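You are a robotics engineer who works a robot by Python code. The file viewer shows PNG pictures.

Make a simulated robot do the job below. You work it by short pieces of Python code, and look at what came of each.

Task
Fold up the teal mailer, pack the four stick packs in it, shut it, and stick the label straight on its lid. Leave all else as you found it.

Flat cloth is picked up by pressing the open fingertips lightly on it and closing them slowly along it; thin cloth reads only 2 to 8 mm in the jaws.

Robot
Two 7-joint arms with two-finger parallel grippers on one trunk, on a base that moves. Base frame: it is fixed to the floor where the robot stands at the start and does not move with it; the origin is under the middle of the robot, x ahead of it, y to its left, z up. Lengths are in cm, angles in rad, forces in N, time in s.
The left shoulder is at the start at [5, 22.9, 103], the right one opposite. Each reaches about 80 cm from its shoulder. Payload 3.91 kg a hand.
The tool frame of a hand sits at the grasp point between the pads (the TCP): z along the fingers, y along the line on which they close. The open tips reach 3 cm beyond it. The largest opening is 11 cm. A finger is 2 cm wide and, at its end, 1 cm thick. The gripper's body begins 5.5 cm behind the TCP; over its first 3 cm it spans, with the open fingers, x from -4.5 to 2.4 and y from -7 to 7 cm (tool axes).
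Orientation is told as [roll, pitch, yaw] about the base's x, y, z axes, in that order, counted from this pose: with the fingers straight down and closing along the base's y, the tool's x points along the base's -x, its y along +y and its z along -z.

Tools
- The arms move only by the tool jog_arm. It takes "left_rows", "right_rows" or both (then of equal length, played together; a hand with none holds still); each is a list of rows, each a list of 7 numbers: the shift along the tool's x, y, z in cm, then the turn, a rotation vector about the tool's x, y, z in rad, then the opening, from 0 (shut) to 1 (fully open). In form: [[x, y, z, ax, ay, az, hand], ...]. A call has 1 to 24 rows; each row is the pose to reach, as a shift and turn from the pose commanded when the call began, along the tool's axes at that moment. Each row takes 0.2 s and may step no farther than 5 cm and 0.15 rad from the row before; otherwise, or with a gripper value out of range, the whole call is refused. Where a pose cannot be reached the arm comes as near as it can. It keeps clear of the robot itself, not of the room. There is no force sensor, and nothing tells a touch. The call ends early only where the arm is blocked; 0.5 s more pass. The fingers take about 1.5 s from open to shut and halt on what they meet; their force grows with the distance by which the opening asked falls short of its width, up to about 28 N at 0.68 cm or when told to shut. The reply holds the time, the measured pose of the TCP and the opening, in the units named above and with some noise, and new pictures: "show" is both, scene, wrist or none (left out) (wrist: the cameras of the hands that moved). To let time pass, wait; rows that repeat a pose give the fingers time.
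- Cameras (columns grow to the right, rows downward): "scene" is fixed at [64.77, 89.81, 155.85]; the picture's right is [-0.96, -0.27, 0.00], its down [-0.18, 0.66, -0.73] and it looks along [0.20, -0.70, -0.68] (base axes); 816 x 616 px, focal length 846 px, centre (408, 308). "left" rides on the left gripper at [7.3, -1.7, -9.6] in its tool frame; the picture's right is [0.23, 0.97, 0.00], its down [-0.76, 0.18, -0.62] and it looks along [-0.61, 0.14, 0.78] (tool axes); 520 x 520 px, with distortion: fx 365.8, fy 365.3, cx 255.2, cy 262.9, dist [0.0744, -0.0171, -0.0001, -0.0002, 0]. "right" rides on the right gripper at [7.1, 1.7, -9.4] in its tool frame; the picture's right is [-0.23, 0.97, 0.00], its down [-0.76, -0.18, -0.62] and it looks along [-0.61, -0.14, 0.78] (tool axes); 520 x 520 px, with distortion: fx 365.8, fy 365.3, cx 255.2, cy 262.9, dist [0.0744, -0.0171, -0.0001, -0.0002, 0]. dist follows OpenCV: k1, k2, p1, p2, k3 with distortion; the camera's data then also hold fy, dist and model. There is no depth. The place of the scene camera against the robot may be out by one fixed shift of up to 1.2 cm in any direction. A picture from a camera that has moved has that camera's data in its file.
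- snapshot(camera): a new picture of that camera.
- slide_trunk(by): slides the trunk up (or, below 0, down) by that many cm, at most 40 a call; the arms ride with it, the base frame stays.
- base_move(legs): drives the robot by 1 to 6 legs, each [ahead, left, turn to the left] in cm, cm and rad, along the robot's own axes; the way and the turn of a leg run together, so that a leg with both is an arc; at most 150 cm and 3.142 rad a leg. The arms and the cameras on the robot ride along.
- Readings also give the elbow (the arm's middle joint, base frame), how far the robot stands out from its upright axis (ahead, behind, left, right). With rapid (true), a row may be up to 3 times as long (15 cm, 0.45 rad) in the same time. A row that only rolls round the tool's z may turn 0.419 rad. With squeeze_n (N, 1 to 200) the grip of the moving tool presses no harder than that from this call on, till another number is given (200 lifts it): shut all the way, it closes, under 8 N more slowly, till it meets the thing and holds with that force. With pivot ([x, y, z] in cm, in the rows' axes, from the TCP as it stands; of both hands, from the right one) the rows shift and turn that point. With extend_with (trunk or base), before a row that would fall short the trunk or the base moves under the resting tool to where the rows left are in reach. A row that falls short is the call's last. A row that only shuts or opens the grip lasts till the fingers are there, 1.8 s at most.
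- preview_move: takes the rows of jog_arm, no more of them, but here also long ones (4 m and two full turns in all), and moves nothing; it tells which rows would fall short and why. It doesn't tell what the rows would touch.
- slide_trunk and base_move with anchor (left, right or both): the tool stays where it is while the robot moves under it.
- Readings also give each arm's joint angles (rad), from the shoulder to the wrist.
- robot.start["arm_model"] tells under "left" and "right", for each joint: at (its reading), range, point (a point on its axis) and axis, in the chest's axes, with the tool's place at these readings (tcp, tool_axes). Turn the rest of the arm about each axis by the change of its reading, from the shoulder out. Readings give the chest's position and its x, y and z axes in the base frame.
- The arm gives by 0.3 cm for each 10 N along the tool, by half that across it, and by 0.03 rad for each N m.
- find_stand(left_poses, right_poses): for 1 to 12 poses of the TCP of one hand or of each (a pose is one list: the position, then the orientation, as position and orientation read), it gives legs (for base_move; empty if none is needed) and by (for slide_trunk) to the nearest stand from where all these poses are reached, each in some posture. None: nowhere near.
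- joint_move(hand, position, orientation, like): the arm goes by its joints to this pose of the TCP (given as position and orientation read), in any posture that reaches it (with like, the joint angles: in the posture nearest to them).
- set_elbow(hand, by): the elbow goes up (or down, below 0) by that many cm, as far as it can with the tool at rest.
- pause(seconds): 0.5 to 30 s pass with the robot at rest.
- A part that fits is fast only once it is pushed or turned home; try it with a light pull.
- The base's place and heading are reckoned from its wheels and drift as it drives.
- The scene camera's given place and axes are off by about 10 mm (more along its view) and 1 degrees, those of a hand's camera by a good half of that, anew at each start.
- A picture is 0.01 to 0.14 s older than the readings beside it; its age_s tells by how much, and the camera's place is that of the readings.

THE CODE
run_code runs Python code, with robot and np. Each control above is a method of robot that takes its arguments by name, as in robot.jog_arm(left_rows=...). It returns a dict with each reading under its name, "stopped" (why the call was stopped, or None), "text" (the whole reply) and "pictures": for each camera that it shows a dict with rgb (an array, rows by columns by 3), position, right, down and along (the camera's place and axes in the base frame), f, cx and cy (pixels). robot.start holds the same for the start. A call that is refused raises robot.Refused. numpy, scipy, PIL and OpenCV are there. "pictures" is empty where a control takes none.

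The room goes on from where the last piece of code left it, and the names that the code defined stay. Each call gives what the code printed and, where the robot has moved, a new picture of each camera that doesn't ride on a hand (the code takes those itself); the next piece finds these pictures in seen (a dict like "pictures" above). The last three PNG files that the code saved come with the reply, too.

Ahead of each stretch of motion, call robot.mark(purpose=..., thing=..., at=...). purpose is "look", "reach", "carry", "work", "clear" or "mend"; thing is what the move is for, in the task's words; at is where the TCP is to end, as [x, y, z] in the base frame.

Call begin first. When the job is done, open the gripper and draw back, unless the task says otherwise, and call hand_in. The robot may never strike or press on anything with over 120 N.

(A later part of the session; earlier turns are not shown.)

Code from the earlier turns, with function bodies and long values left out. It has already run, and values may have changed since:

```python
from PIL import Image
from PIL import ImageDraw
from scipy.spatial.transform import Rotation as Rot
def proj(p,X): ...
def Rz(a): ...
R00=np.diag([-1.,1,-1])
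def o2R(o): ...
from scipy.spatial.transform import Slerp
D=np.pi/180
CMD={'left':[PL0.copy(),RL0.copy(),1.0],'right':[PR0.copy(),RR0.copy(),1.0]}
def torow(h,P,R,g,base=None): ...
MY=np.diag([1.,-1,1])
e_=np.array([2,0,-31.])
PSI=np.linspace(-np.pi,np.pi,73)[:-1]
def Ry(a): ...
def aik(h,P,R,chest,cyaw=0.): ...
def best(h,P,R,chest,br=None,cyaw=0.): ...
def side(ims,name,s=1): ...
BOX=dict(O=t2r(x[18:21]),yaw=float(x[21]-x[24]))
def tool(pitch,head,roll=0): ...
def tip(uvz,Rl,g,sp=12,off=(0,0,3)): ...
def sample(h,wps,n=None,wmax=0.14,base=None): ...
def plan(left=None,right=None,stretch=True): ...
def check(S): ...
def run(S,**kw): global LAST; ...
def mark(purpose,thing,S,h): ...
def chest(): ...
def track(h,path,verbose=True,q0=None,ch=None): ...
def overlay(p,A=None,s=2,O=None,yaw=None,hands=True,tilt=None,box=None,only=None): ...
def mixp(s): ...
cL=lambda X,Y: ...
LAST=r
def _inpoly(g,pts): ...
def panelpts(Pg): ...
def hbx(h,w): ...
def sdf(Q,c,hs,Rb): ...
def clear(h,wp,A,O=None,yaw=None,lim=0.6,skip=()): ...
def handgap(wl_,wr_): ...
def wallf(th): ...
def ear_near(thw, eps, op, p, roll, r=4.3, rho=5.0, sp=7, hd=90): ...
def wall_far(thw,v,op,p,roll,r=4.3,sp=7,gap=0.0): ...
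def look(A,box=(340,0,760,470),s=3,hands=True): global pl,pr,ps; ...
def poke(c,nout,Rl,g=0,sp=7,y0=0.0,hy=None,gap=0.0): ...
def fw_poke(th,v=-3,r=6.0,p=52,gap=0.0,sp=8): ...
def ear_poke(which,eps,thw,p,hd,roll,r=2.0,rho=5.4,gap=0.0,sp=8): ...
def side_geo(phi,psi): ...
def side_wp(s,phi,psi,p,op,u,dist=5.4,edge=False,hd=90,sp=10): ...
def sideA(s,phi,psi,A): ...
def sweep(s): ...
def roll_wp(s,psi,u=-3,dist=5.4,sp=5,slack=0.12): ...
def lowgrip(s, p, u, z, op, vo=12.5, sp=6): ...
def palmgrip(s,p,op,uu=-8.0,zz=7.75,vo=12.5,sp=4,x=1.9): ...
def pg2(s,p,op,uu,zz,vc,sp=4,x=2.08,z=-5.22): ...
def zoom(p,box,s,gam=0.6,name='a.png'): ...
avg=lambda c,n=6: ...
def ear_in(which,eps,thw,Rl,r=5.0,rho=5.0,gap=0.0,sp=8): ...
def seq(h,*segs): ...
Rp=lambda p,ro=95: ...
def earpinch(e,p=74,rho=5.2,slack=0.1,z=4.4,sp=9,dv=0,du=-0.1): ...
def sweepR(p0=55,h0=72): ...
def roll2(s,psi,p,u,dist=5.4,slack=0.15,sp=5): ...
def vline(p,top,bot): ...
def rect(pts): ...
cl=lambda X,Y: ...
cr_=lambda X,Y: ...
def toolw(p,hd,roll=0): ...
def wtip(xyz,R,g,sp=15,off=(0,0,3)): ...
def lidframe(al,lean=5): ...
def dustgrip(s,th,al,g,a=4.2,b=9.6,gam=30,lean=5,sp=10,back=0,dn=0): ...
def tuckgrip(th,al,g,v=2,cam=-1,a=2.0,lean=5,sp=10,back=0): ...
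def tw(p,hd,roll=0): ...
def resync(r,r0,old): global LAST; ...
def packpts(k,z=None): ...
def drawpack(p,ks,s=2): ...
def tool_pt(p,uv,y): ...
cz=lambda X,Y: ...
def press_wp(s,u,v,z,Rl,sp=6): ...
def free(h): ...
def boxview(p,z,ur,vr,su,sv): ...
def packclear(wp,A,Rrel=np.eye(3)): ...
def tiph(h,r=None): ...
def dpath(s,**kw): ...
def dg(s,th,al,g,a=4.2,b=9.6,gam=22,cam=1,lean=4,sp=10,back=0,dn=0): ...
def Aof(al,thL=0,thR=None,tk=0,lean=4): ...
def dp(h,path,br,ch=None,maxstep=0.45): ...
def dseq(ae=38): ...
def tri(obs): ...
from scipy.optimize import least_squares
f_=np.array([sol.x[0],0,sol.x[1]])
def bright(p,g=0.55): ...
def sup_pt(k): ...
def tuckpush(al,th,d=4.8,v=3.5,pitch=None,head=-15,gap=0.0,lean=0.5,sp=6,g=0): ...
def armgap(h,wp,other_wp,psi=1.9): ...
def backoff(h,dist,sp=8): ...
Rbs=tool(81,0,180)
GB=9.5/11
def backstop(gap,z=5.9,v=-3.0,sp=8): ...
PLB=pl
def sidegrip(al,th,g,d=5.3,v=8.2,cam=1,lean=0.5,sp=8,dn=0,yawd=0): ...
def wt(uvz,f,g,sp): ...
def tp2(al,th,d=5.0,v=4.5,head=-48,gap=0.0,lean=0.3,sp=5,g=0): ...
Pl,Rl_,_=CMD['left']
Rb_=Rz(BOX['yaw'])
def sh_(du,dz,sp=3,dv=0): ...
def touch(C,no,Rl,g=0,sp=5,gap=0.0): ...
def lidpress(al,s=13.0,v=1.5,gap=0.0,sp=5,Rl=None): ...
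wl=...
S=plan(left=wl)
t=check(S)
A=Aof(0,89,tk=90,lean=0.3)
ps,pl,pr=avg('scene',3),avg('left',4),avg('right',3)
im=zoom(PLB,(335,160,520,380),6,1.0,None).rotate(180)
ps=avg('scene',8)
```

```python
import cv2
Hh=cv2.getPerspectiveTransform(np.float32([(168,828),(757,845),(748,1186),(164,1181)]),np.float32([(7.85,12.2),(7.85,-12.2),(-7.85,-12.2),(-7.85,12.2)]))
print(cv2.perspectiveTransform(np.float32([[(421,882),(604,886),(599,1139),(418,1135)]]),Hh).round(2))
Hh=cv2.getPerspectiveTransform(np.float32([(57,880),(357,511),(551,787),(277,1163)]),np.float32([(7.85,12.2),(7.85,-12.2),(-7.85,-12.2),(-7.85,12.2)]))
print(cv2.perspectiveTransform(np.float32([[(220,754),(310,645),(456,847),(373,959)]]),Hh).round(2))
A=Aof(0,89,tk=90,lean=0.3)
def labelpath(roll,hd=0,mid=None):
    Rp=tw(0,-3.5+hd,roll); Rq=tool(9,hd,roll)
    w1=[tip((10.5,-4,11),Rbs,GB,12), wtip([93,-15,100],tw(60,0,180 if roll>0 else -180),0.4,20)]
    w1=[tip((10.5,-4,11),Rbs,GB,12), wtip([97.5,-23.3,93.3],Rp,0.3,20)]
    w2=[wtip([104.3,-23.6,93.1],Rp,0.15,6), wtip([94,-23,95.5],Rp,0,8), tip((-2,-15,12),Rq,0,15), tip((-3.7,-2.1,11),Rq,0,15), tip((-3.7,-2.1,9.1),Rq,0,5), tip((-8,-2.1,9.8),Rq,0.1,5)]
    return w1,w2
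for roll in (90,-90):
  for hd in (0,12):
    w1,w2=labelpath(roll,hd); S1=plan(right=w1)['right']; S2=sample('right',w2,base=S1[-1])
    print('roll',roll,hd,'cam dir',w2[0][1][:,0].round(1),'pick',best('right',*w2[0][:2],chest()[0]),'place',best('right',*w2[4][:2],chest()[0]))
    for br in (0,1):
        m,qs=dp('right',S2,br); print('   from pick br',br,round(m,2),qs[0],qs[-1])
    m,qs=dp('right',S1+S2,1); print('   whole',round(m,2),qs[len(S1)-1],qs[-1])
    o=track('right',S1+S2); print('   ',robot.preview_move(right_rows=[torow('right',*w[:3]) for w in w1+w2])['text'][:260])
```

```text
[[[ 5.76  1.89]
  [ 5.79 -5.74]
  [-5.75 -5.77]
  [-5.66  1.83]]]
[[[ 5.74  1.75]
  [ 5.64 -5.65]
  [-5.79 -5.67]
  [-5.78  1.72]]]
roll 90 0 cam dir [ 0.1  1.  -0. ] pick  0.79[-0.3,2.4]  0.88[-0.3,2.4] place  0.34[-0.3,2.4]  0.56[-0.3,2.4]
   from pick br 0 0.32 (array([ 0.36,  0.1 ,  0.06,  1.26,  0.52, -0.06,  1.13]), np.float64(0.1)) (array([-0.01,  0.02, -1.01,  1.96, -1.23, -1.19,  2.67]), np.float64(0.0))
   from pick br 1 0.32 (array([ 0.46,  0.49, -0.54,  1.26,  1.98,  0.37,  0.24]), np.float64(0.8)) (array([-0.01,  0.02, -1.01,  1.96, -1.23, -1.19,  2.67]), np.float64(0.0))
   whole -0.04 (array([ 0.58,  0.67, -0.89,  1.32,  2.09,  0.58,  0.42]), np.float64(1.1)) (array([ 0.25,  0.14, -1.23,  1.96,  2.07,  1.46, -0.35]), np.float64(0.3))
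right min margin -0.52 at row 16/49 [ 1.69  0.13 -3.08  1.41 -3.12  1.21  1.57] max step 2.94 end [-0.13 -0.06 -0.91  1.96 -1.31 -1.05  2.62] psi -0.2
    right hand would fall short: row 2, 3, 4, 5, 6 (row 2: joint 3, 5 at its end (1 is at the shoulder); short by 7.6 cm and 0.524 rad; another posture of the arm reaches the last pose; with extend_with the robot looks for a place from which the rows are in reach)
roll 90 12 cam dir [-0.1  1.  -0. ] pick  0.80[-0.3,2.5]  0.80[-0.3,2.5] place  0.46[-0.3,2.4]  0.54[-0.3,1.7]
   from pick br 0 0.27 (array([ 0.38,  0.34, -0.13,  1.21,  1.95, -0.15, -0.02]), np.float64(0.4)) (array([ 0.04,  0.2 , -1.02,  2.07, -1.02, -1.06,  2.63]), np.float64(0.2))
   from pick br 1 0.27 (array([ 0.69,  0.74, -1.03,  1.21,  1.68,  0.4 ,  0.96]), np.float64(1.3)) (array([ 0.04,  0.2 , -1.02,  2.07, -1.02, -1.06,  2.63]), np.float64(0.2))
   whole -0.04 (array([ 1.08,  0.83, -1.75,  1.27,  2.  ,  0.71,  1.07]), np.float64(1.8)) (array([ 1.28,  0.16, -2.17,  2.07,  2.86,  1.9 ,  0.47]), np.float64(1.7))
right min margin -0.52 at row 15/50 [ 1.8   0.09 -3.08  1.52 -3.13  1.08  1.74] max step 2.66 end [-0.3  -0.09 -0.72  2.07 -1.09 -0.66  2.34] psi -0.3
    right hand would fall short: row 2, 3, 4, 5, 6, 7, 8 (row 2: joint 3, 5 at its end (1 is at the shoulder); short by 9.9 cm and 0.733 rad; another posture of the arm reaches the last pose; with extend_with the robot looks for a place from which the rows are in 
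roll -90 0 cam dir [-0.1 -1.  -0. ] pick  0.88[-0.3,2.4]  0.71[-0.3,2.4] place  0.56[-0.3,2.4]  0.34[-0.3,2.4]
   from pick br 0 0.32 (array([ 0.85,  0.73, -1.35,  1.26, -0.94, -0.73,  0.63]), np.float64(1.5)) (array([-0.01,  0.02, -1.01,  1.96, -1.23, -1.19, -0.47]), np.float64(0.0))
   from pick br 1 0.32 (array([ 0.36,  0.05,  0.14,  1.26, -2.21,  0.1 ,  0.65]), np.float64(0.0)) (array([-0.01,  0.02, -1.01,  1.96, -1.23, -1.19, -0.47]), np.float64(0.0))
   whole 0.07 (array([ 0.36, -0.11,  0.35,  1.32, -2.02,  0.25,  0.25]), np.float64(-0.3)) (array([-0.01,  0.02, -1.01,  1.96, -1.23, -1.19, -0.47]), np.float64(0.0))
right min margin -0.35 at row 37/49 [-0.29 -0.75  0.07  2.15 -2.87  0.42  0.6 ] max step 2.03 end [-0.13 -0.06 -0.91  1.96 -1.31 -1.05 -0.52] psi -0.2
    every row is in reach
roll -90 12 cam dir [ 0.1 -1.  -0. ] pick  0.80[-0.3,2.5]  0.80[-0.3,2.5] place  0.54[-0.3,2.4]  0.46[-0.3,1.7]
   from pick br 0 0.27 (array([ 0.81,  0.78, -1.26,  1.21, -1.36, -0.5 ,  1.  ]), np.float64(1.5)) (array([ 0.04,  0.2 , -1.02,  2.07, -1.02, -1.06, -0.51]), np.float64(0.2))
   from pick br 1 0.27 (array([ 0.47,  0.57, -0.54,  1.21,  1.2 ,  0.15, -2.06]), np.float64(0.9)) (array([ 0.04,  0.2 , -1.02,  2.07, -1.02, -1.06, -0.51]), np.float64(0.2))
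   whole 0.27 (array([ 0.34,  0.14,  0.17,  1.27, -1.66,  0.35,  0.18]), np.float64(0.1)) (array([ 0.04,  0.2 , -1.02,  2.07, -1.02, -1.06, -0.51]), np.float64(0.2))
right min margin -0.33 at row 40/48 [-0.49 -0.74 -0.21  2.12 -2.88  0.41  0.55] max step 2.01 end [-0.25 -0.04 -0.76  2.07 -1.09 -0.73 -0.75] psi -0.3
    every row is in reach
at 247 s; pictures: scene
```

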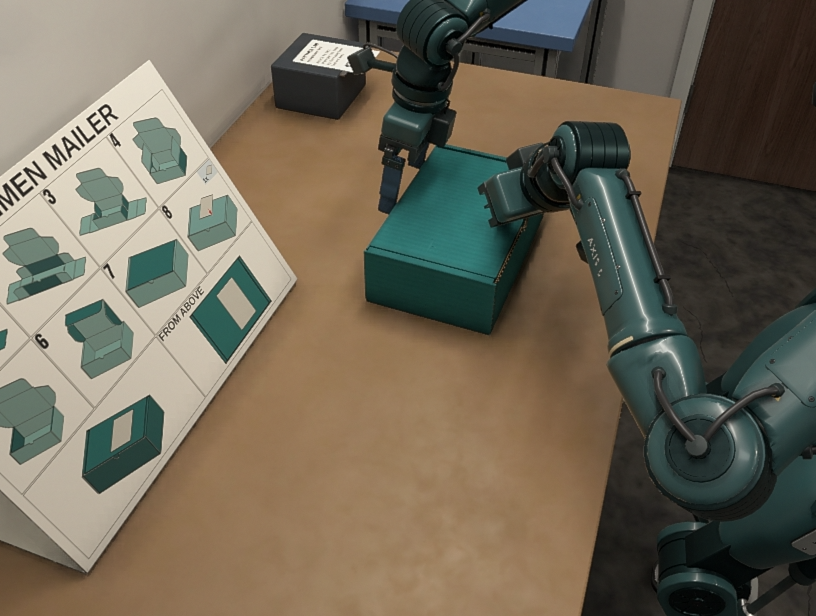

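```python
def fk(h,q):
    c,cy=chest(); Rx_=Rot.from_rotvec([q[1],0,0]).as_matrix()
    R3=Ry(-q[0])@Rx_@Rz(q[2]); R4=R3@Ry(-q[3]); el=R3@e_+[5,22.9,0]; w=el+R4@f_; R=R4@Rz(q[4])@Ry(-q[5])@Rz(q[6])@R00; P=w+19*R[:,2]
    if h=='right': P=MY@P; R=MY@R@MY; el=MY@el
    C=Rz(cy); return C@P+c, C@R, C@el+c
q0=np.array(LAST['right_joint angles']); P_,R_,E_=fk('right',q0); print(P_,LAST['right_position'],Rot.from_matrix(R_@o2R(LAST['right_orientation']).T).as_rotvec())
Rp=tw(1,-3.5,-90); prepick=wtip([97.0,-23.3,93.2],Rp,0.3,10)
Q,el,mg=aik('right',prepick[0],prepick[1],*chest())
for psi in (1.0,1.3,1.6): k=np.argmin(abs(PSI-psi)); print(psi,Q[0,k].round(2),el[k].round(0))
up=tip((10.3,-5,11.5),tool(76,0,180),0.7,12)
Qu,_,_=aik('right',up[0],up[1],*chest()); ku=((Qu[1]-q0)**2).sum(1).argmin(); qa=Qu[1,ku]
high=wtip([96.0,-23.0,96.5],tw(4,-3.5,-90),0.3,10); Qh,_,_=aik('right',high[0],high[1],*chest()); qb=Qh[0,np.argmin(abs(PSI-1.45))]; print(qa.round(2),qb.round(2))
jp=[]
for f in np.linspace(0,1,19)[1:]:
    P_,R_,E_=fk('right',qa+(qb-qa)*f); jp.append((P_,R_,0.7-0.4*f)); print(round(f,2),(P_+3*R_[:,2]).round(1),(P_-19*R_[:,2]).round(1),clear('right',jp[-1],A,lim=2.0))
```

```text
[87.974  5.54  95.373] [88.07, 5.52, 95.22] [ 0.002 -0.002  0.002]
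1.0 [ 0.47  0.6  -0.69  1.36 -1.03 -0.48  0.25] [ 47. -32.  99.]
1.3 [ 0.68  0.74 -1.1   1.36 -0.95 -0.67  0.47] [ 50. -35. 104.]
1.6 [ 0.9   0.79 -1.45  1.36 -0.86 -0.8   0.63] [ 53. -36. 107.]
[ 1.75  0.12 -2.    1.1  -1.44  1.17  1.05] [ 0.87  0.86 -1.32  1.53 -0.67 -0.77  0.38]
0.06 [89.2  5.4 96.2] [ 84.4   2.6 117.5] tip+/Bk 1.4, tip+/Ld 1.4
0.11 [88.9  7.2 95.2] [ 84.3   1.4 115.9] tip-/Bk 1.9, tip+/Bk 0.2, tip-/Ld 1.7, tip+/Ld 0.3, fin+/Ld 1.9
0.17 [88.7  8.8 94.7] [ 84.1   0.1 114.3] tip-/Bk 1.8, tip+/Bk -0.3, fin+/Bk 0.8, tip-/Ld 1.6, tip+/Ld -0.2, fin+/Ld 0.6
0.22 [88.8 10.1 94.6] [ 83.9  -1.2 112.8] tip+/Bk -0.5, fin+/Bk 0.1, tip-/Ld 1.9, tip+/Ld -0.4, fin+/Ld -0.1
0.28 [89.1 10.9 94.8] [ 83.6  -2.5 111.4] tip+/Bk -0.4, fin+/Bk -0.3, tip+/Ld -0.3, fin+/Ld -0.4
0.33 [89.7 11.2 95.2] [ 83.2  -3.8 110. ] tip+/Bk -0.1, fin+/Bk -0.3, tip+/Ld 0.0, fin+/Ld -0.2
0.39 [90.5 11.  95.9] [ 82.8  -5.2 108.6] tip+/Bk 0.5, fin+/Bk 0.2, tip+/Ld 0.6, fin+/Ld 0.3, rail/Ld 1.7
0.44 [91.5 10.2 96.5] [ 82.3  -6.7 107.3] tip+/Bk 1.4, fin+/Bk 0.9, rail/Bk 1.7, tip+/Ld 1.5, fin+/Ld 1.0, rail/Ld 1.3
0.5 [92.6  8.8 97.2] [ 81.8  -8.1 106.1] fin+/Bk 1.7, rail/Bk 1.3, fin+/Ld 1.7, rail/Ld 1.0
0.56 [93.8  6.9 97.7] [ 81.1  -9.6 104.9] rail/Bk 0.9, rail/Ld 0.7, rail/dR 1.6, rail/oR 1.9, rail/sR 1.6, rail/iR 1.7
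0.61 [95.   4.5 98.2] [ 80.4 -11.  103.7] rail/Bk 0.6, rail/Ld 0.5, rail/eBR 1.3, rail/dR 0.9, rail/oR 1.1, rail/sR 0.9, rail/iR 1.0
0.67 [96.   1.5 98.4] [ 79.7 -12.6 102.7] rail/Bk 0.5, rail/Ld 1.0, rail/eBR 0.8, rail/dR 1.1, rail/oR 0.5, rail/sR 0.6, rail/iR 1.1
0.72 [96.9 -1.9 98.5] [ 78.9 -14.1 101.7] rail/oR 2.0
0.78 [97.5 -5.6 98.3] [ 78.  -15.6 100.8] 
0.83 [97.7 -9.7 98.1] [ 77.1 -17.1 100. ] 
0.89 [ 97.6 -14.   97.6] [ 76.1 -18.6  99.2] 
0.94 [ 97.  -18.5  97.1] [ 75.1 -20.2  98.6] 
1.0 [ 96.  -23.   96.5] [ 74.1 -21.7  98. ]
at 247 s; pictures: none, as the robot has not moved
```

```python
def nearest(h,w,qr,br):
    Q,_,_=aik(h,w[0],w[1],*chest()); return Q[br,((Q[br]-qr)**2).sum(1).argmin()]
up=tip((10.3,-6,11.3),tool(78,0,180),0.75,12)
via=wtip([88.5,-17,99],tw(62,-8,172),0.55,20)
qa=nearest('right',via,q0,1); qb=Qh[0,np.argmin(abs(PSI-1.45))]; print(qa.round(2),qb.round(2))
jp=[]
for f in np.linspace(0,1,14)[1:]:
    P_,R_,E_=fk('right',qa+(qb-qa)*f); jp.append((P_,R_,0.55-0.25*f,20)); print(round(f,2),(P_+3*R_[:,2]).round(1),(P_-19*R_[:,2]).round(1),clear('right',jp[-1],A,lim=2.5))
wr=[up,via]+jp+[prepick]
Rlw=tool(66,-35,0)
wl=[tip((-4.6,1.1,10.5),tool(50,-45,0),0,6), tip((2.5,3,16),Rlw,0,6), tip((5.5,-1,17),Rlw,0,6)]
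S=plan(left=wl,right=wr); t=check(S); track('left',S['left']); o=track('right',S['right']); print([round(float(x_[3]),2) for x_ in o])
for h in S:
    for i,w in enumerate(S[h]):
        c_=clear(h,w,A,lim=1.2)
        if c_: print(h,i,c_)
print([(handgap(a,b)[0],armgap('right',b,a)) for a,b in zip(S['left'],S['right'])])
```

```text
[ 1.91  0.71 -2.16  1.65 -1.81  0.96  1.06] [ 0.87  0.86 -1.32  1.53 -0.67 -0.77  0.38]
0.08 [ 88.  -12.6  97.3] [ 78.3 -15.4 116.8] 
0.15 [87.7 -8.7 96.5] [ 78.3 -15.3 115.2] 
0.23 [87.6 -5.3 96.5] [ 78.3 -15.4 113.7] 
0.31 [88.  -2.7 97.1] [ 78.2 -15.5 112.1] tip+/Bk 1.7, tip+/Ld 2.4, tip+/eBR 1.9, tip+/dR 2.4, tip+/oR 1.5, tip+/sR 1.7, tip+/iR 2.3
0.38 [88.7 -1.1 98.2] [ 78.  -15.8 110.5] tip+/Bk 1.7, tip+/Ld 1.9, tip+/eBR 2.0, tip+/dR 2.0, tip+/oR 1.8, tip+/sR 2.0, tip+/iR 2.1
0.46 [89.8 -0.5 99.4] [ 77.8 -16.2 108.9] 
0.54 [ 91.3  -1.  100.5] [ 77.5 -16.7 107.4] 
0.62 [ 92.9  -2.6 101.3] [ 77.1 -17.3 105.8] 
0.69 [ 94.4  -5.2 101.6] [ 76.7 -18.  104.2] 
0.77 [ 95.7  -8.7 101.3] [ 76.2 -18.8 102.7] 
0.85 [ 96.5 -13.  100.3] [ 75.6 -19.6 101.1] 
0.92 [ 96.7 -17.8  98.7] [ 74.9 -20.6  99.6] 
1.0 [ 96.  -23.   96.5] [ 74.1 -21.7  98. ] 
27 rows; every row is in reach
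left min margin 0.37 at row 19/27 [ 1.11  0.39 -0.93  1.69  1.01 -1.64  0.32] max step 0.03 end [ 1.19  0.25 -0.97  1.5   0.99 -1.61  0.3 ] psi 1.0
right min margin 0.40 at row 8/27 [ 1.91  0.71 -2.16  1.65 -1.79  0.92  1.05] max step 0.18 end [ 1.05  0.79 -1.7   1.36 -0.8  -0.88  0.73] psi 1.7
[0.04, 0.05, 0.09, 0.15, 0.12, 0.11, 0.11, 0.07, 0.12, 0.12, 0.12, 0.11, 0.11, 0.13, 0.12, 0.12, 0.13, 0.18, 0.14, 0.11, 0.11, 0.1, 0.1, 0.09, 0.09, 0.08, 0.1]
left 0 tip-/Ld 0.2, tip+/Ld 0.2
left 1 tip-/Ld 0.8, tip+/Ld 0.8
right 0 tip-/Bk 0.5, tip+/Bk 0.6, tip-/Ld 0.6, tip+/Ld 0.7
[(9.9, 12.4), (10.9, 13.8), (12.3, 15.1), (13.6, 16.1), (15.2, 17.3), (17.4, 19.1), (20.1, 21.4), (21.5, 23.0), (19.4, 22.2), (17.5, 21.6), (15.7, 21.0), (13.9, 20.4), (12.4, 20.1), (11.5, 19.9), (11.3, 19.9), (11.7, 20.1), (12.8, 20.5), (14.5, 21.1), (16.5, 21.8), (17.5, 22.2), (18.6, 22.7), (20.0, 23.3), (21.6, 24.1), (23.4, 24.8), (25.1, 25.7), (25.3, 26.5), (25.5, 26.8)]
at 247 s; pictures: scene
```

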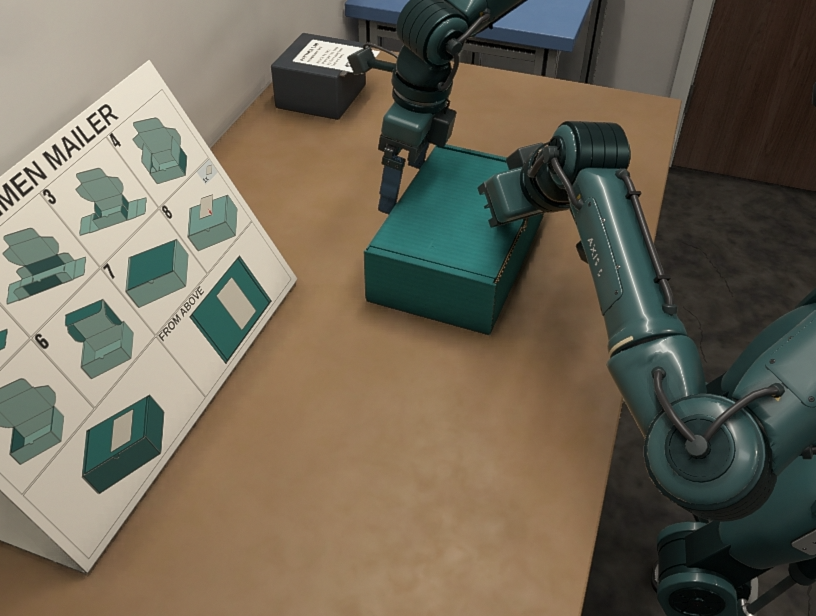

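```python
from scipy.interpolate import CubicSpline
qe=Q[0,np.argmin(abs(PSI-1.55))] if False else nearest('right',prepick,np.array([0.9,0.79,-1.45,1.36,-0.86,-0.8,0.63]),0)
t0=tiph('right'); tE=prepick[0]+3*prepick[1][:,2]
cs=CubicSpline([0,0.15,0.4,0.7,1],[t0,t0+[1.0,-2,5.6],[91.3,-3.0,101.0],[95.0,-12.5,99.8],tE],bc_type='natural')
jp=[]; qq=q0.copy(); N=19
for f in np.linspace(0,1,N+1)[1:]:
    fw=np.interp(f,[0,0.15,1],[0,0.05,1]); ql=q0+(qe-q0)*fw
    def rs(x_):
        P_,R_,E_=fk('right',np.r_[x_,ql[4:]]); return np.r_[P_+3*R_[:,2]-cs(f),0.5*(x_-ql[:4])]
    qq=np.r_[least_squares(rs,qq[:4]).x,ql[4:]]; P_,R_,E_=fk('right',qq); jp.append((P_,R_,GB+(0.3-GB)*np.interp(f,[0,.2,.7,1],[0,0,1,1]),22))
    print(round(f,2),(P_+3*R_[:,2]).round(1),(P_-19*R_[:,2]).round(1),qq.round(2),clear('right',jp[-1],A,lim=2.0))
jp[-1]=prepick[:3]+(15,)
S=plan(left=wl,right=jp); t=check(S); o=track('right',S['right']); print([round(float(x_[3]),2) for x_ in o])
print(min((handgap(a,b)[0],armgap('right',b,a)) for a,b in zip(S['left'],S['right'])))
```

```text
0.05 [88.9  4.9 94.4] [ 84.8   4.2 116. ] [ 1.69  0.09 -2.01  1.04 -1.38  1.13  0.99] tip-/Bk 0.4, tip+/Bk 0.5, tip-/Ld 0.5, tip+/Ld 0.6, tip+/dR 1.8
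0.11 [89.3  4.2 96.4] [ 84.6   2.5 117.9] [ 1.73  0.15 -2.    1.11 -1.37  1.09  0.98] tip+/Bk 1.9, tip+/Ld 1.9
0.16 [89.6  3.3 98.1] [ 84.4   0.3 119.2] [ 1.76  0.22 -1.99  1.18 -1.36  1.05  0.98] 
0.21 [89.9  2.2 99.3] [ 84.1  -3.9 119.6] [ 1.76  0.35 -1.95  1.27 -1.33  0.93  0.95] 
0.26 [ 90.2   0.9 100.1] [ 83.6  -8.  119.1] [ 1.73  0.47 -1.92  1.35 -1.3   0.82  0.93] 
0.32 [ 90.6  -0.5 100.6] [ 82.9 -11.8 117.9] [ 1.68  0.58 -1.87  1.4  -1.26  0.7   0.91] 
0.37 [ 91.   -2.  100.9] [ 82.1 -15.  116.3] [ 1.63  0.68 -1.83  1.45 -1.23  0.58  0.89] 
0.42 [ 91.5  -3.6 101.1] [ 81.1 -17.7 114.4] [ 1.56  0.76 -1.78  1.49 -1.2   0.47  0.87] 
0.47 [ 92.1  -5.2 101.1] [ 80.2 -19.7 112.6] [ 1.49  0.82 -1.74  1.51 -1.17  0.35  0.84] 
0.53 [ 92.8  -6.9 101.1] [ 79.3 -21.3 110.7] [ 1.42  0.86 -1.7   1.53 -1.14  0.24  0.82] 
0.58 [ 93.5  -8.5 100.9] [ 78.4 -22.4 108.8] [ 1.35  0.9  -1.66  1.54 -1.11  0.12  0.8 ] 
0.63 [ 94.2 -10.2 100.5] [ 77.6 -23.2 106.9] [ 1.29  0.92 -1.63  1.54 -1.08  0.01  0.78] 
0.68 [ 94.8 -12.  100. ] [ 76.9 -23.7 105.1] [ 1.22  0.93 -1.6   1.54 -1.05 -0.11  0.76] 
0.74 [ 95.4 -13.8  99.2] [ 76.3 -23.9 103.1] [ 1.16  0.93 -1.57  1.53 -1.02 -0.22  0.74] 
0.79 [ 95.8 -15.6  98.3] [ 75.7 -24.  101.2] [ 1.1   0.92 -1.54  1.52 -0.99 -0.34  0.71] 
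0.84 [ 96.2 -17.5  97.1] [ 75.2 -23.8  99.3] [ 1.04  0.9  -1.52  1.5  -0.96 -0.45  0.69] 
0.89 [ 96.5 -19.4  95.9] [ 74.9 -23.4  97.4] [ 0.98  0.87 -1.5   1.46 -0.92 -0.57  0.67] 
0.95 [ 96.7 -21.4  94.6] [ 74.8 -22.8  95.5] [ 0.94  0.84 -1.47  1.42 -0.89 -0.68  0.65] 
1.0 [ 97.  -23.3  93.2] [ 75.  -22.   93.6] [ 0.9   0.79 -1.45  1.36 -0.86 -0.8   0.63] rail/table 1.8
17 rows; every row is in reach
right min margin 0.55 at row 1/17 [ 1.73  0.15 -2.01  1.11 -1.36  1.09  0.98] max step 0.20 end [ 1.05  0.79 -1.7   1.36 -0.8  -0.88  0.73] psi 1.7
[0.14, 0.14, 0.12, 0.11, 0.13, 0.13, 0.13, 0.13, 0.13, 0.15, 0.19, 0.2, 0.14, 0.14, 0.14, 0.14, 0.13]
(10.5, 14.1)
at 247 s; pictures: scene
```

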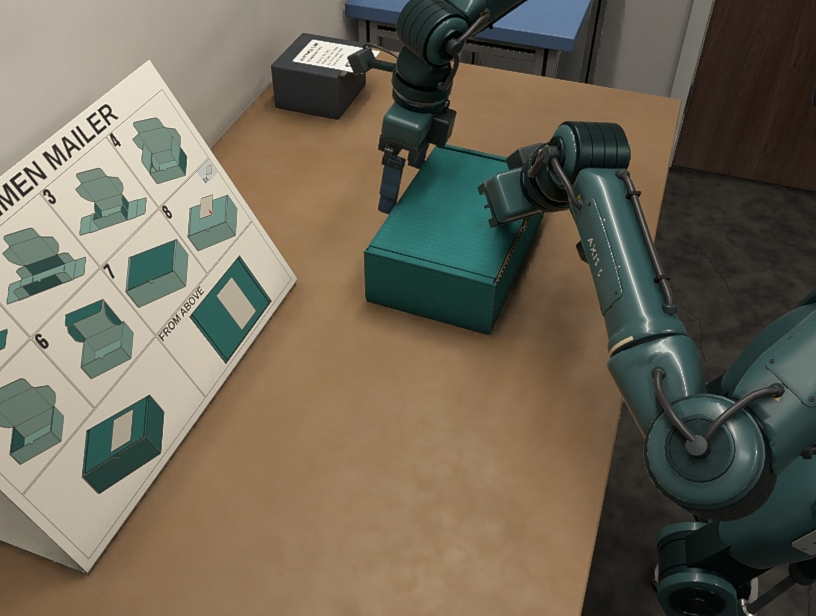

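```python
endp=wtip([96.6,-23.0,95.8],tw(5,-3.0,-90),0.3,14)
jp2=jp[:-3]+[wtip([96.4,-20.0,96.6],Slerp([0,1],Rot.from_matrix([jp[-4][1],endp[1]]))(0.5).as_matrix(),0.3,18),endp]
S=plan(left=wl,right=jp2); t=check(S); track('right',S['right']); assert 'every row' in t
mark('reach','label',S,'right'); run(S)
ps,pl,pr=avg('scene',6),avg('left',4),avg('right',4)
LAB=np.array([(102.4,-19.6,93.15),(102.2,-27.6,93.15),(113.8,-28.3,93.15),(114.1,-20.5,93.15)])
def drawpoly(p,polys,s=2,box=None,g=1.0):
    im=Image.fromarray(bright(p,g)['rgb']); im=im.resize((im.width*s,im.height*s),Image.BICUBIC); d=ImageDraw.Draw(im)
    for X in polys:
        for i in range(len(X)):
            uv=(proj(p,np.linspace(X[i],X[(i+1)%len(X)],10))+0.5)*s; d.line([tuple(u_) for u_ in uv],fill=(255,0,255))
    return im.crop([b_*s for b_ in box]) if box else im
side([overlay(pl,A,hands=False),drawpoly(pr,[LAB])],'b.png',0.9); drawpoly(ps,[LAB],8,(265,25,400,125)).save('a.png')
```

```text
17 rows; every row is in reach
right min margin 0.55 at row 1/17 [ 1.73  0.14 -2.01  1.11 -1.36  1.09  0.98] max step 0.15 end [ 1.05  0.86 -1.59  1.49 -0.64 -0.81  0.52] psi 1.7
left tip(box) [ 5.58 -0.97 17.04] err [0.08 0.03 0.04] [ 0.001 -0.001 -0.004] w 0.04 q [ 1.18  0.24 -0.95  1.5   0.97 -1.62  0.29]
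right tip(box) [ 19.02 -30.85   9.26] err [-0.29 -0.07 -0.29] [ 0.002  0.002 -0.   ] w 3.3 q [ 1.19  0.85 -1.81  1.5  -0.61 -0.87  0.64]
t 250.9 chest [29.05, 6.97, 121.75]
at 251 s; pictures: scene, b.png, a.png
```

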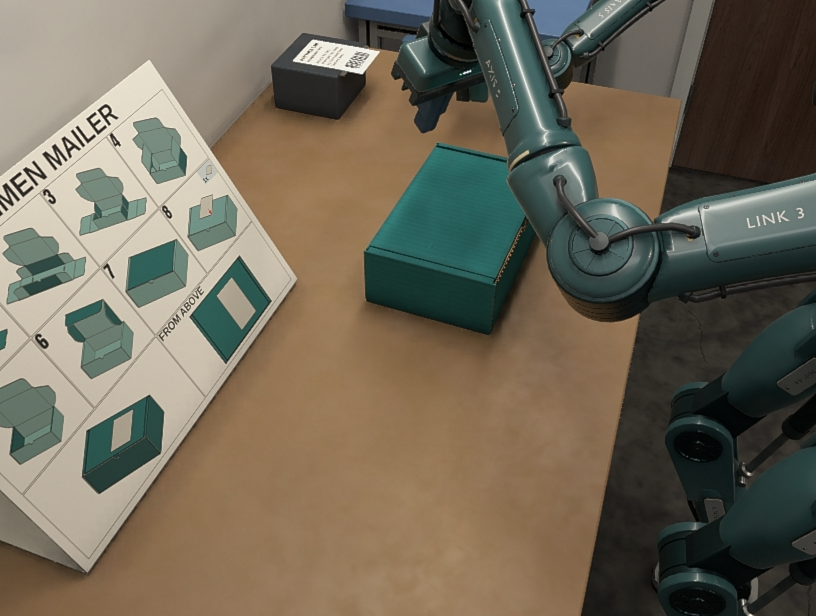

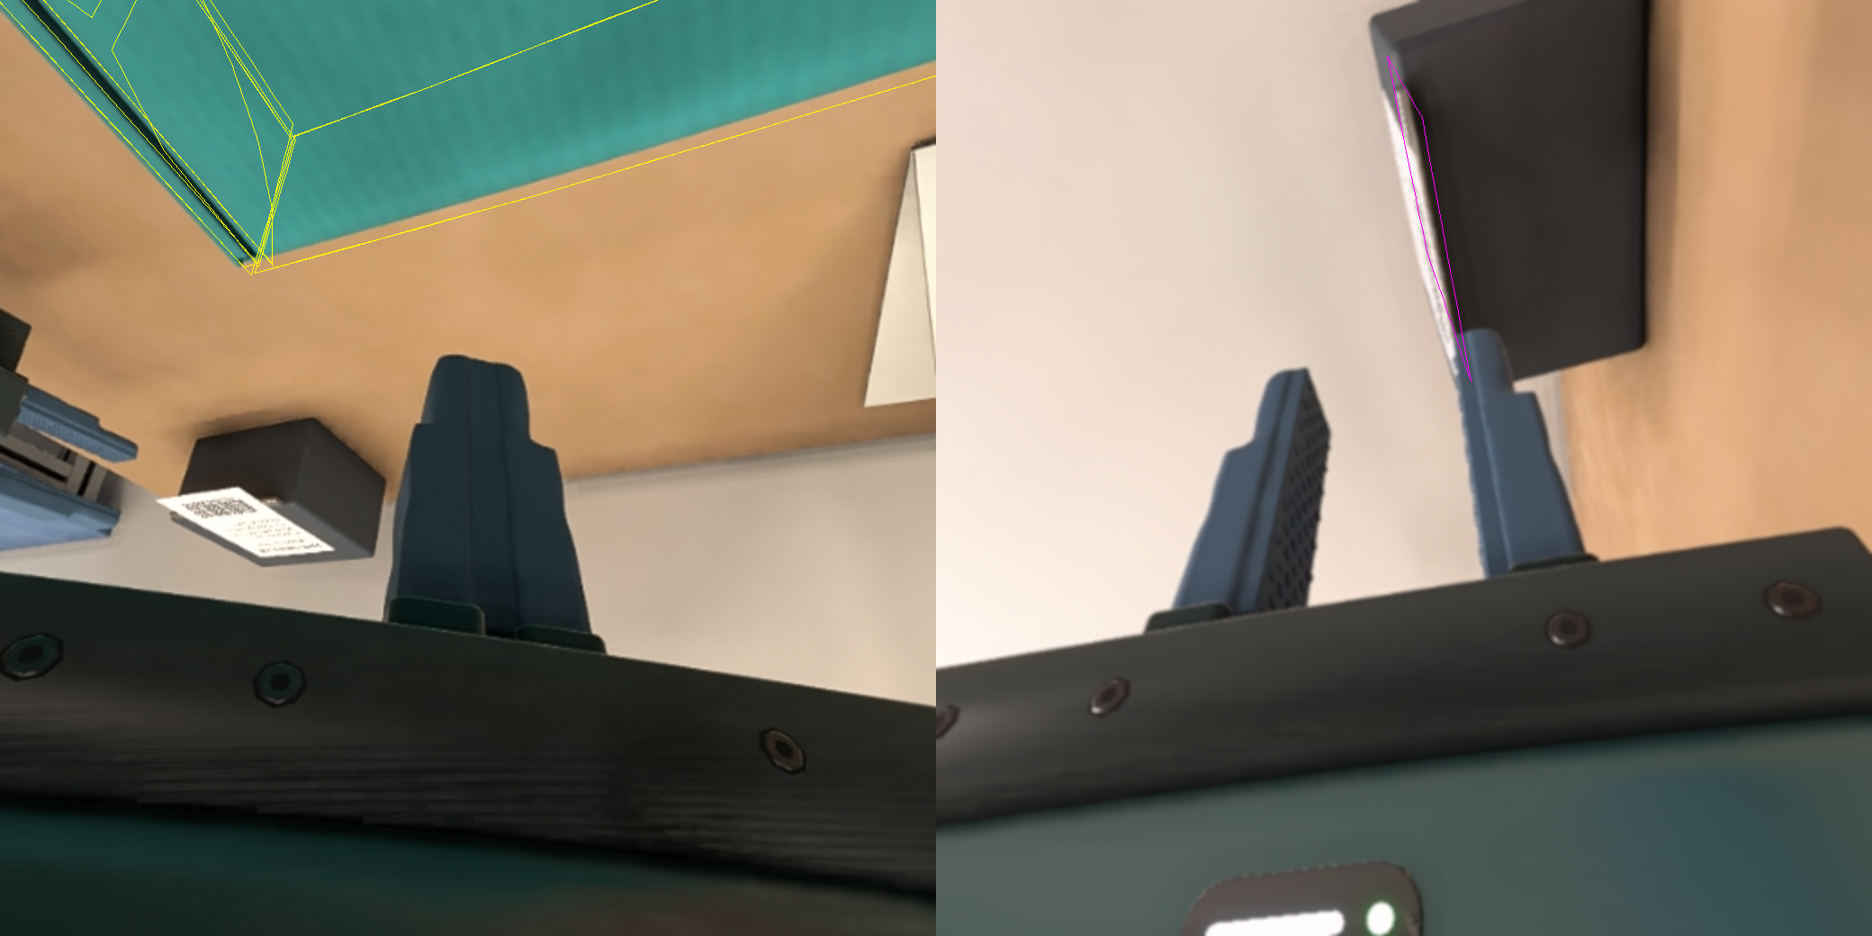

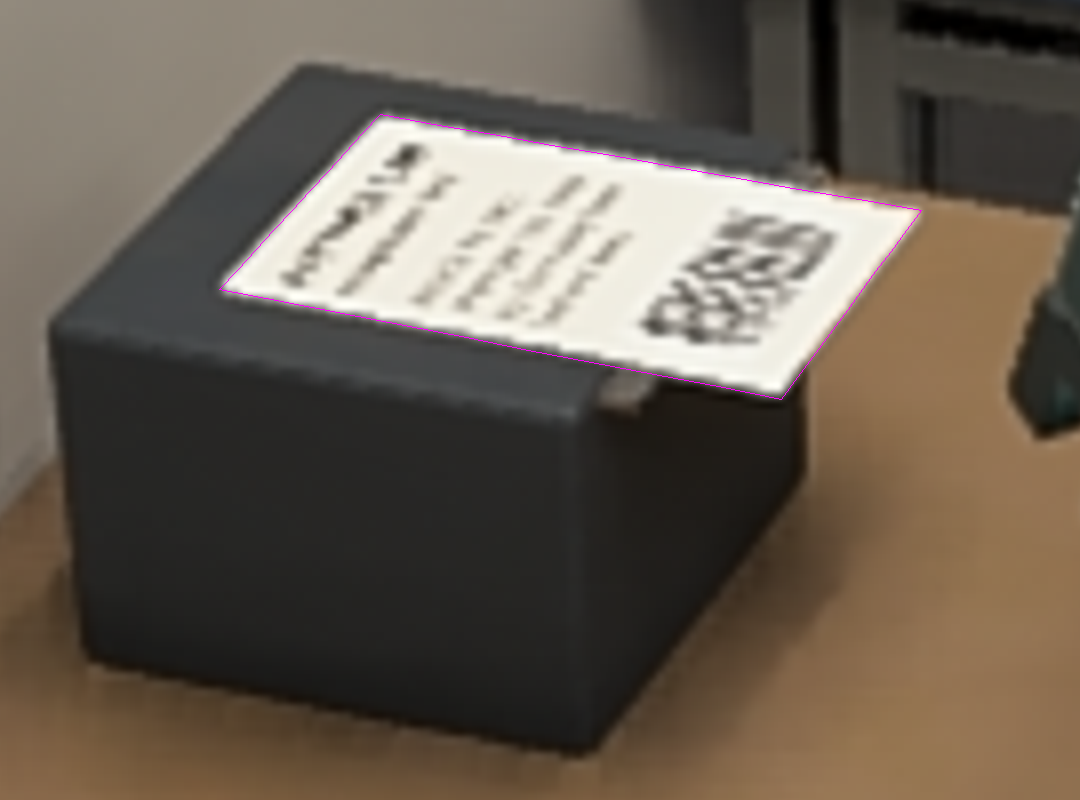

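```python
pl,pr=avg('left',8),avg('right',8)
zoom(pr,(220,0,340,230),6,0.7,'a.png'); zoom(pl,(75,225,225,325),9,0.9,'b.png')
```

```text
at 251 s; pictures: a.png, b.png
```

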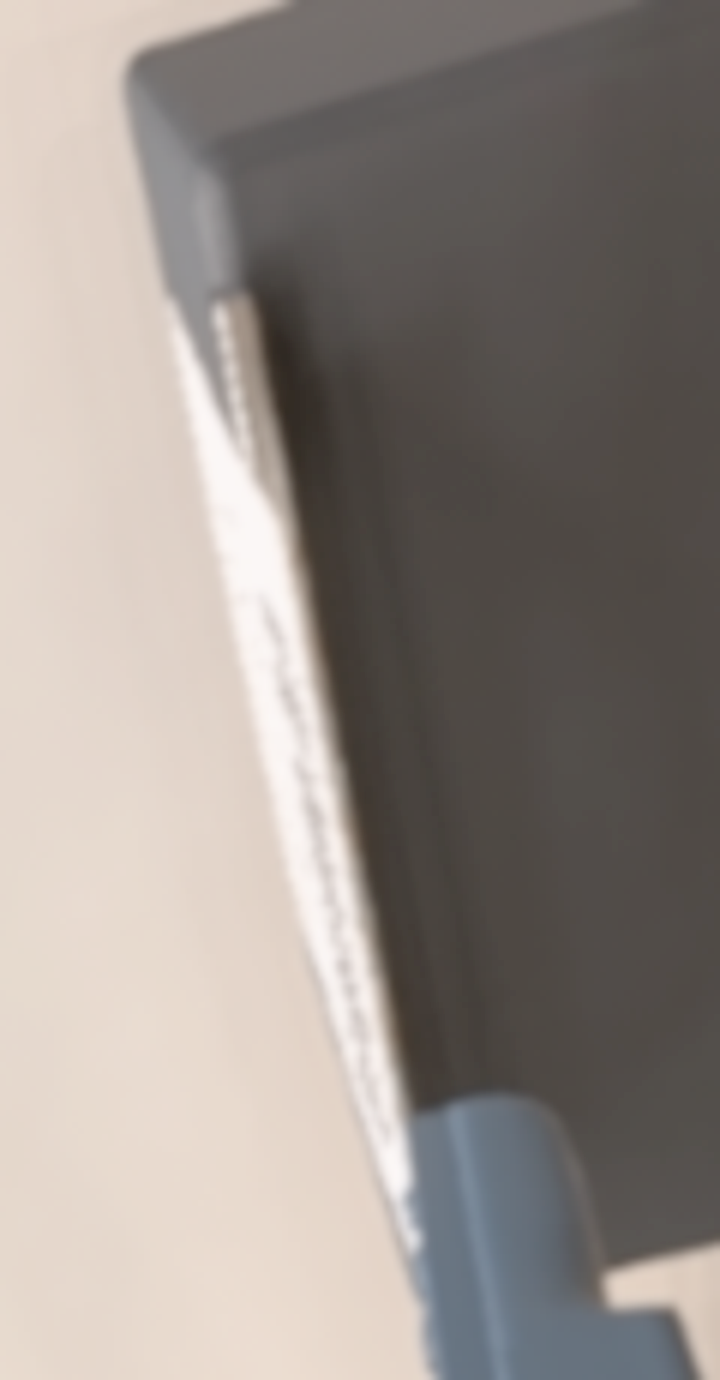

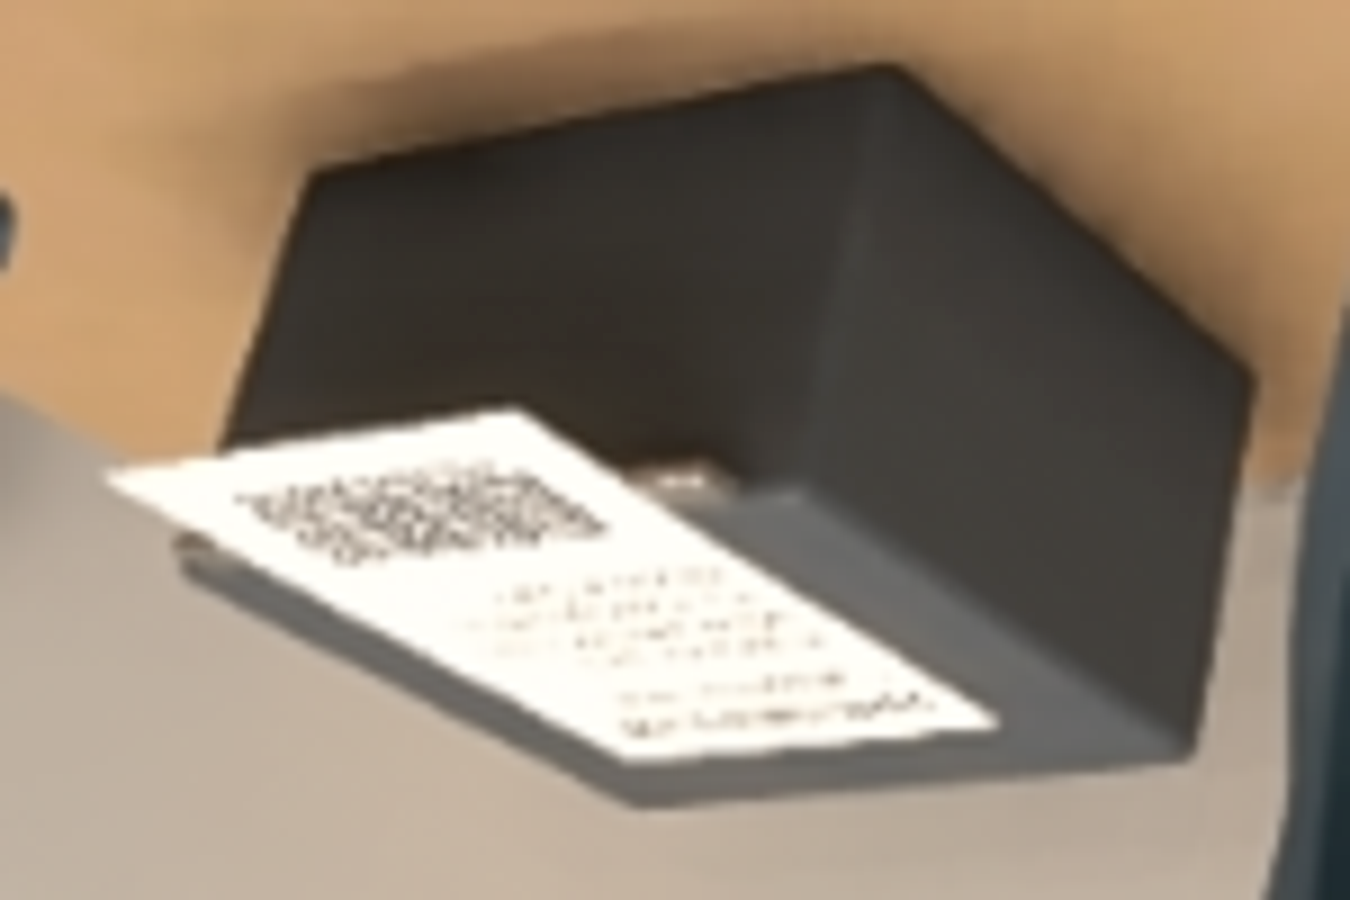

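```python
def px(o,s,pts): return [None if p_ is None else (o[0]+p_[0]/s-0.5,o[1]+p_[1]/s-0.5) for p_ in pts]
OB={'s':(ps,px((265,25),8,[(780,397),(920,210),(381,114),(221,289)])),'l':(pl,px((75,225),9,[(515,407),(102,478),(630,762),(1003,724)])),'r':(pr,px((220,0),6,[None,(283,520),(170,292),None]))}
def rect(x_):
    Rr_=Rz(x_[3])@Ry(x_[6]); return np.array([[-1,1,0],[-1,-1,0],[1,-1,0],[1,1,0]])*[x_[4]/2,x_[5]/2,0]@Rr_.T+x_[:3]
def fitrect(OB,x0,wts,prior=(11.5,7.55)):
    def rs(x_):
        X=rect(x_); r=[]
        for k,(p,uv) in OB.items():
            for i,q_ in enumerate(uv):
                if q_ is not None: r+=list(wts[k]*(proj(p,X[i])[0]-q_))
        return np.r_[r,(x_[4]-prior[0])*5,(x_[5]-prior[1])*5,x_[6]*20]
    s=least_squares(rs,x0); print(s.x.round(3),'yaw',round(s.x[3]/D,2),s.fun.round(1)); return s.x
x0=np.array([108,-23.8,93.5,-0.06,11.5,7.6,0])
xa=fitrect(OB,x0,dict(s=0.5,l=0.7,r=1)); xb=fitrect(OB,x0,dict(s=0.0,l=1,r=1)); xc=fitrect(OB,x0,dict(s=1,l=0,r=1))
print(rect(xa).round(2))
# peel edge
print(tri([(pr,px((220,0),6,[(232,295)])[0]),(ps,px((265,25),8,[(815,168)])[0])]), tri([(pl,px((75,225),9,[(705,462)])[0]),(ps,px((265,25),8,[(640,408)])[0])]))
print(tiph('right'))
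```

```text
[107.562 -23.338  93.532  -0.047  11.504   7.587  -0.007] yaw -2.68 [ 1.  -0.2  1.   0.3  0.8  0.3  0.8  0.1  0.4  1.3  0.2  0.4  0.6  0.6  0.3  1.   0.3 -0.1  0.4 -0.1  0.   0.2 -0.1]
[107.387 -23.316  93.525  -0.045  11.451   7.654  -0.006] yaw -2.58 [ 0.  -0.   0.   0.   0.   0.   0.   0.  -0.1  1.3 -0.7  0.2 -0.1  0.4 -0.1  0.8  0.6 -0.   0.7  0.2 -0.2  0.5 -0.1]
[107.848 -23.293  93.542  -0.049  11.476   7.604  -0.009] yaw -2.82 [-0.1 -0.5  0.2  0.6 -0.   0.3 -0.1 -0.1  0.   0.   0.   0.   0.   0.   0.   0.  -0.  -0.  -0.1  0.  -0.1  0.3 -0.2]
[[101.99 -19.28  93.49]
 [101.64 -26.86  93.49]
 [113.13 -27.4   93.57]
 [113.48 -19.82  93.57]]
[104.555 -28.113  93.419] [105.057 -19.044  92.742]
[ 96.314 -23.067  95.501]
at 251 s; pictures: none, as the robot has not moved
```

```python
free('right')
Rp=tw(0,-2.7,-90); dirL=Rp[:,2]; near=np.array([101.85,-23.06,93.5])
wr=[wtip(near-dirL*2.2+[0,0,0.15],Rp,0.22,8), wtip(near+dirL*1.75,Rp,0.16,5)]
S=plan(right=wr); t=check(S); assert 'every row' in t
mark('reach','label',S,'right'); run(S); print(tiph('right'))
ps,pl,pr=avg('scene',4),avg('left',4),avg('right',6)
LAB=rect(xa)
side([drawpoly(pr,[LAB],4,(160,60,400,300),0.75),drawpoly(pl,[LAB],5,(30,170,222,362))],'b.png',0.9); drawpoly(ps,[LAB],7,(265,15,420,125)).save('a.png')
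```

```text
7 rows; every row is in reach
left tip(box) [ 5.57 -0.96 17.03] err [0.07 0.04 0.03] [ 0.001 -0.001 -0.004] w 0.04 q [ 1.18  0.25 -0.95  1.5   0.97 -1.62  0.29]
right tip(box) [ 26.3  -30.35   7.42] err [ 0.02 -0.01  0.17] [-0.001  0.003 -0.003] w 1.81 q [ 1.13  0.6  -1.75  1.01 -0.84 -0.74  0.9 ]
t 252.9 chest [29.05, 6.96, 121.75]
[103.616 -23.159  93.662]
at 253 s; pictures: scene, b.png, a.png
```

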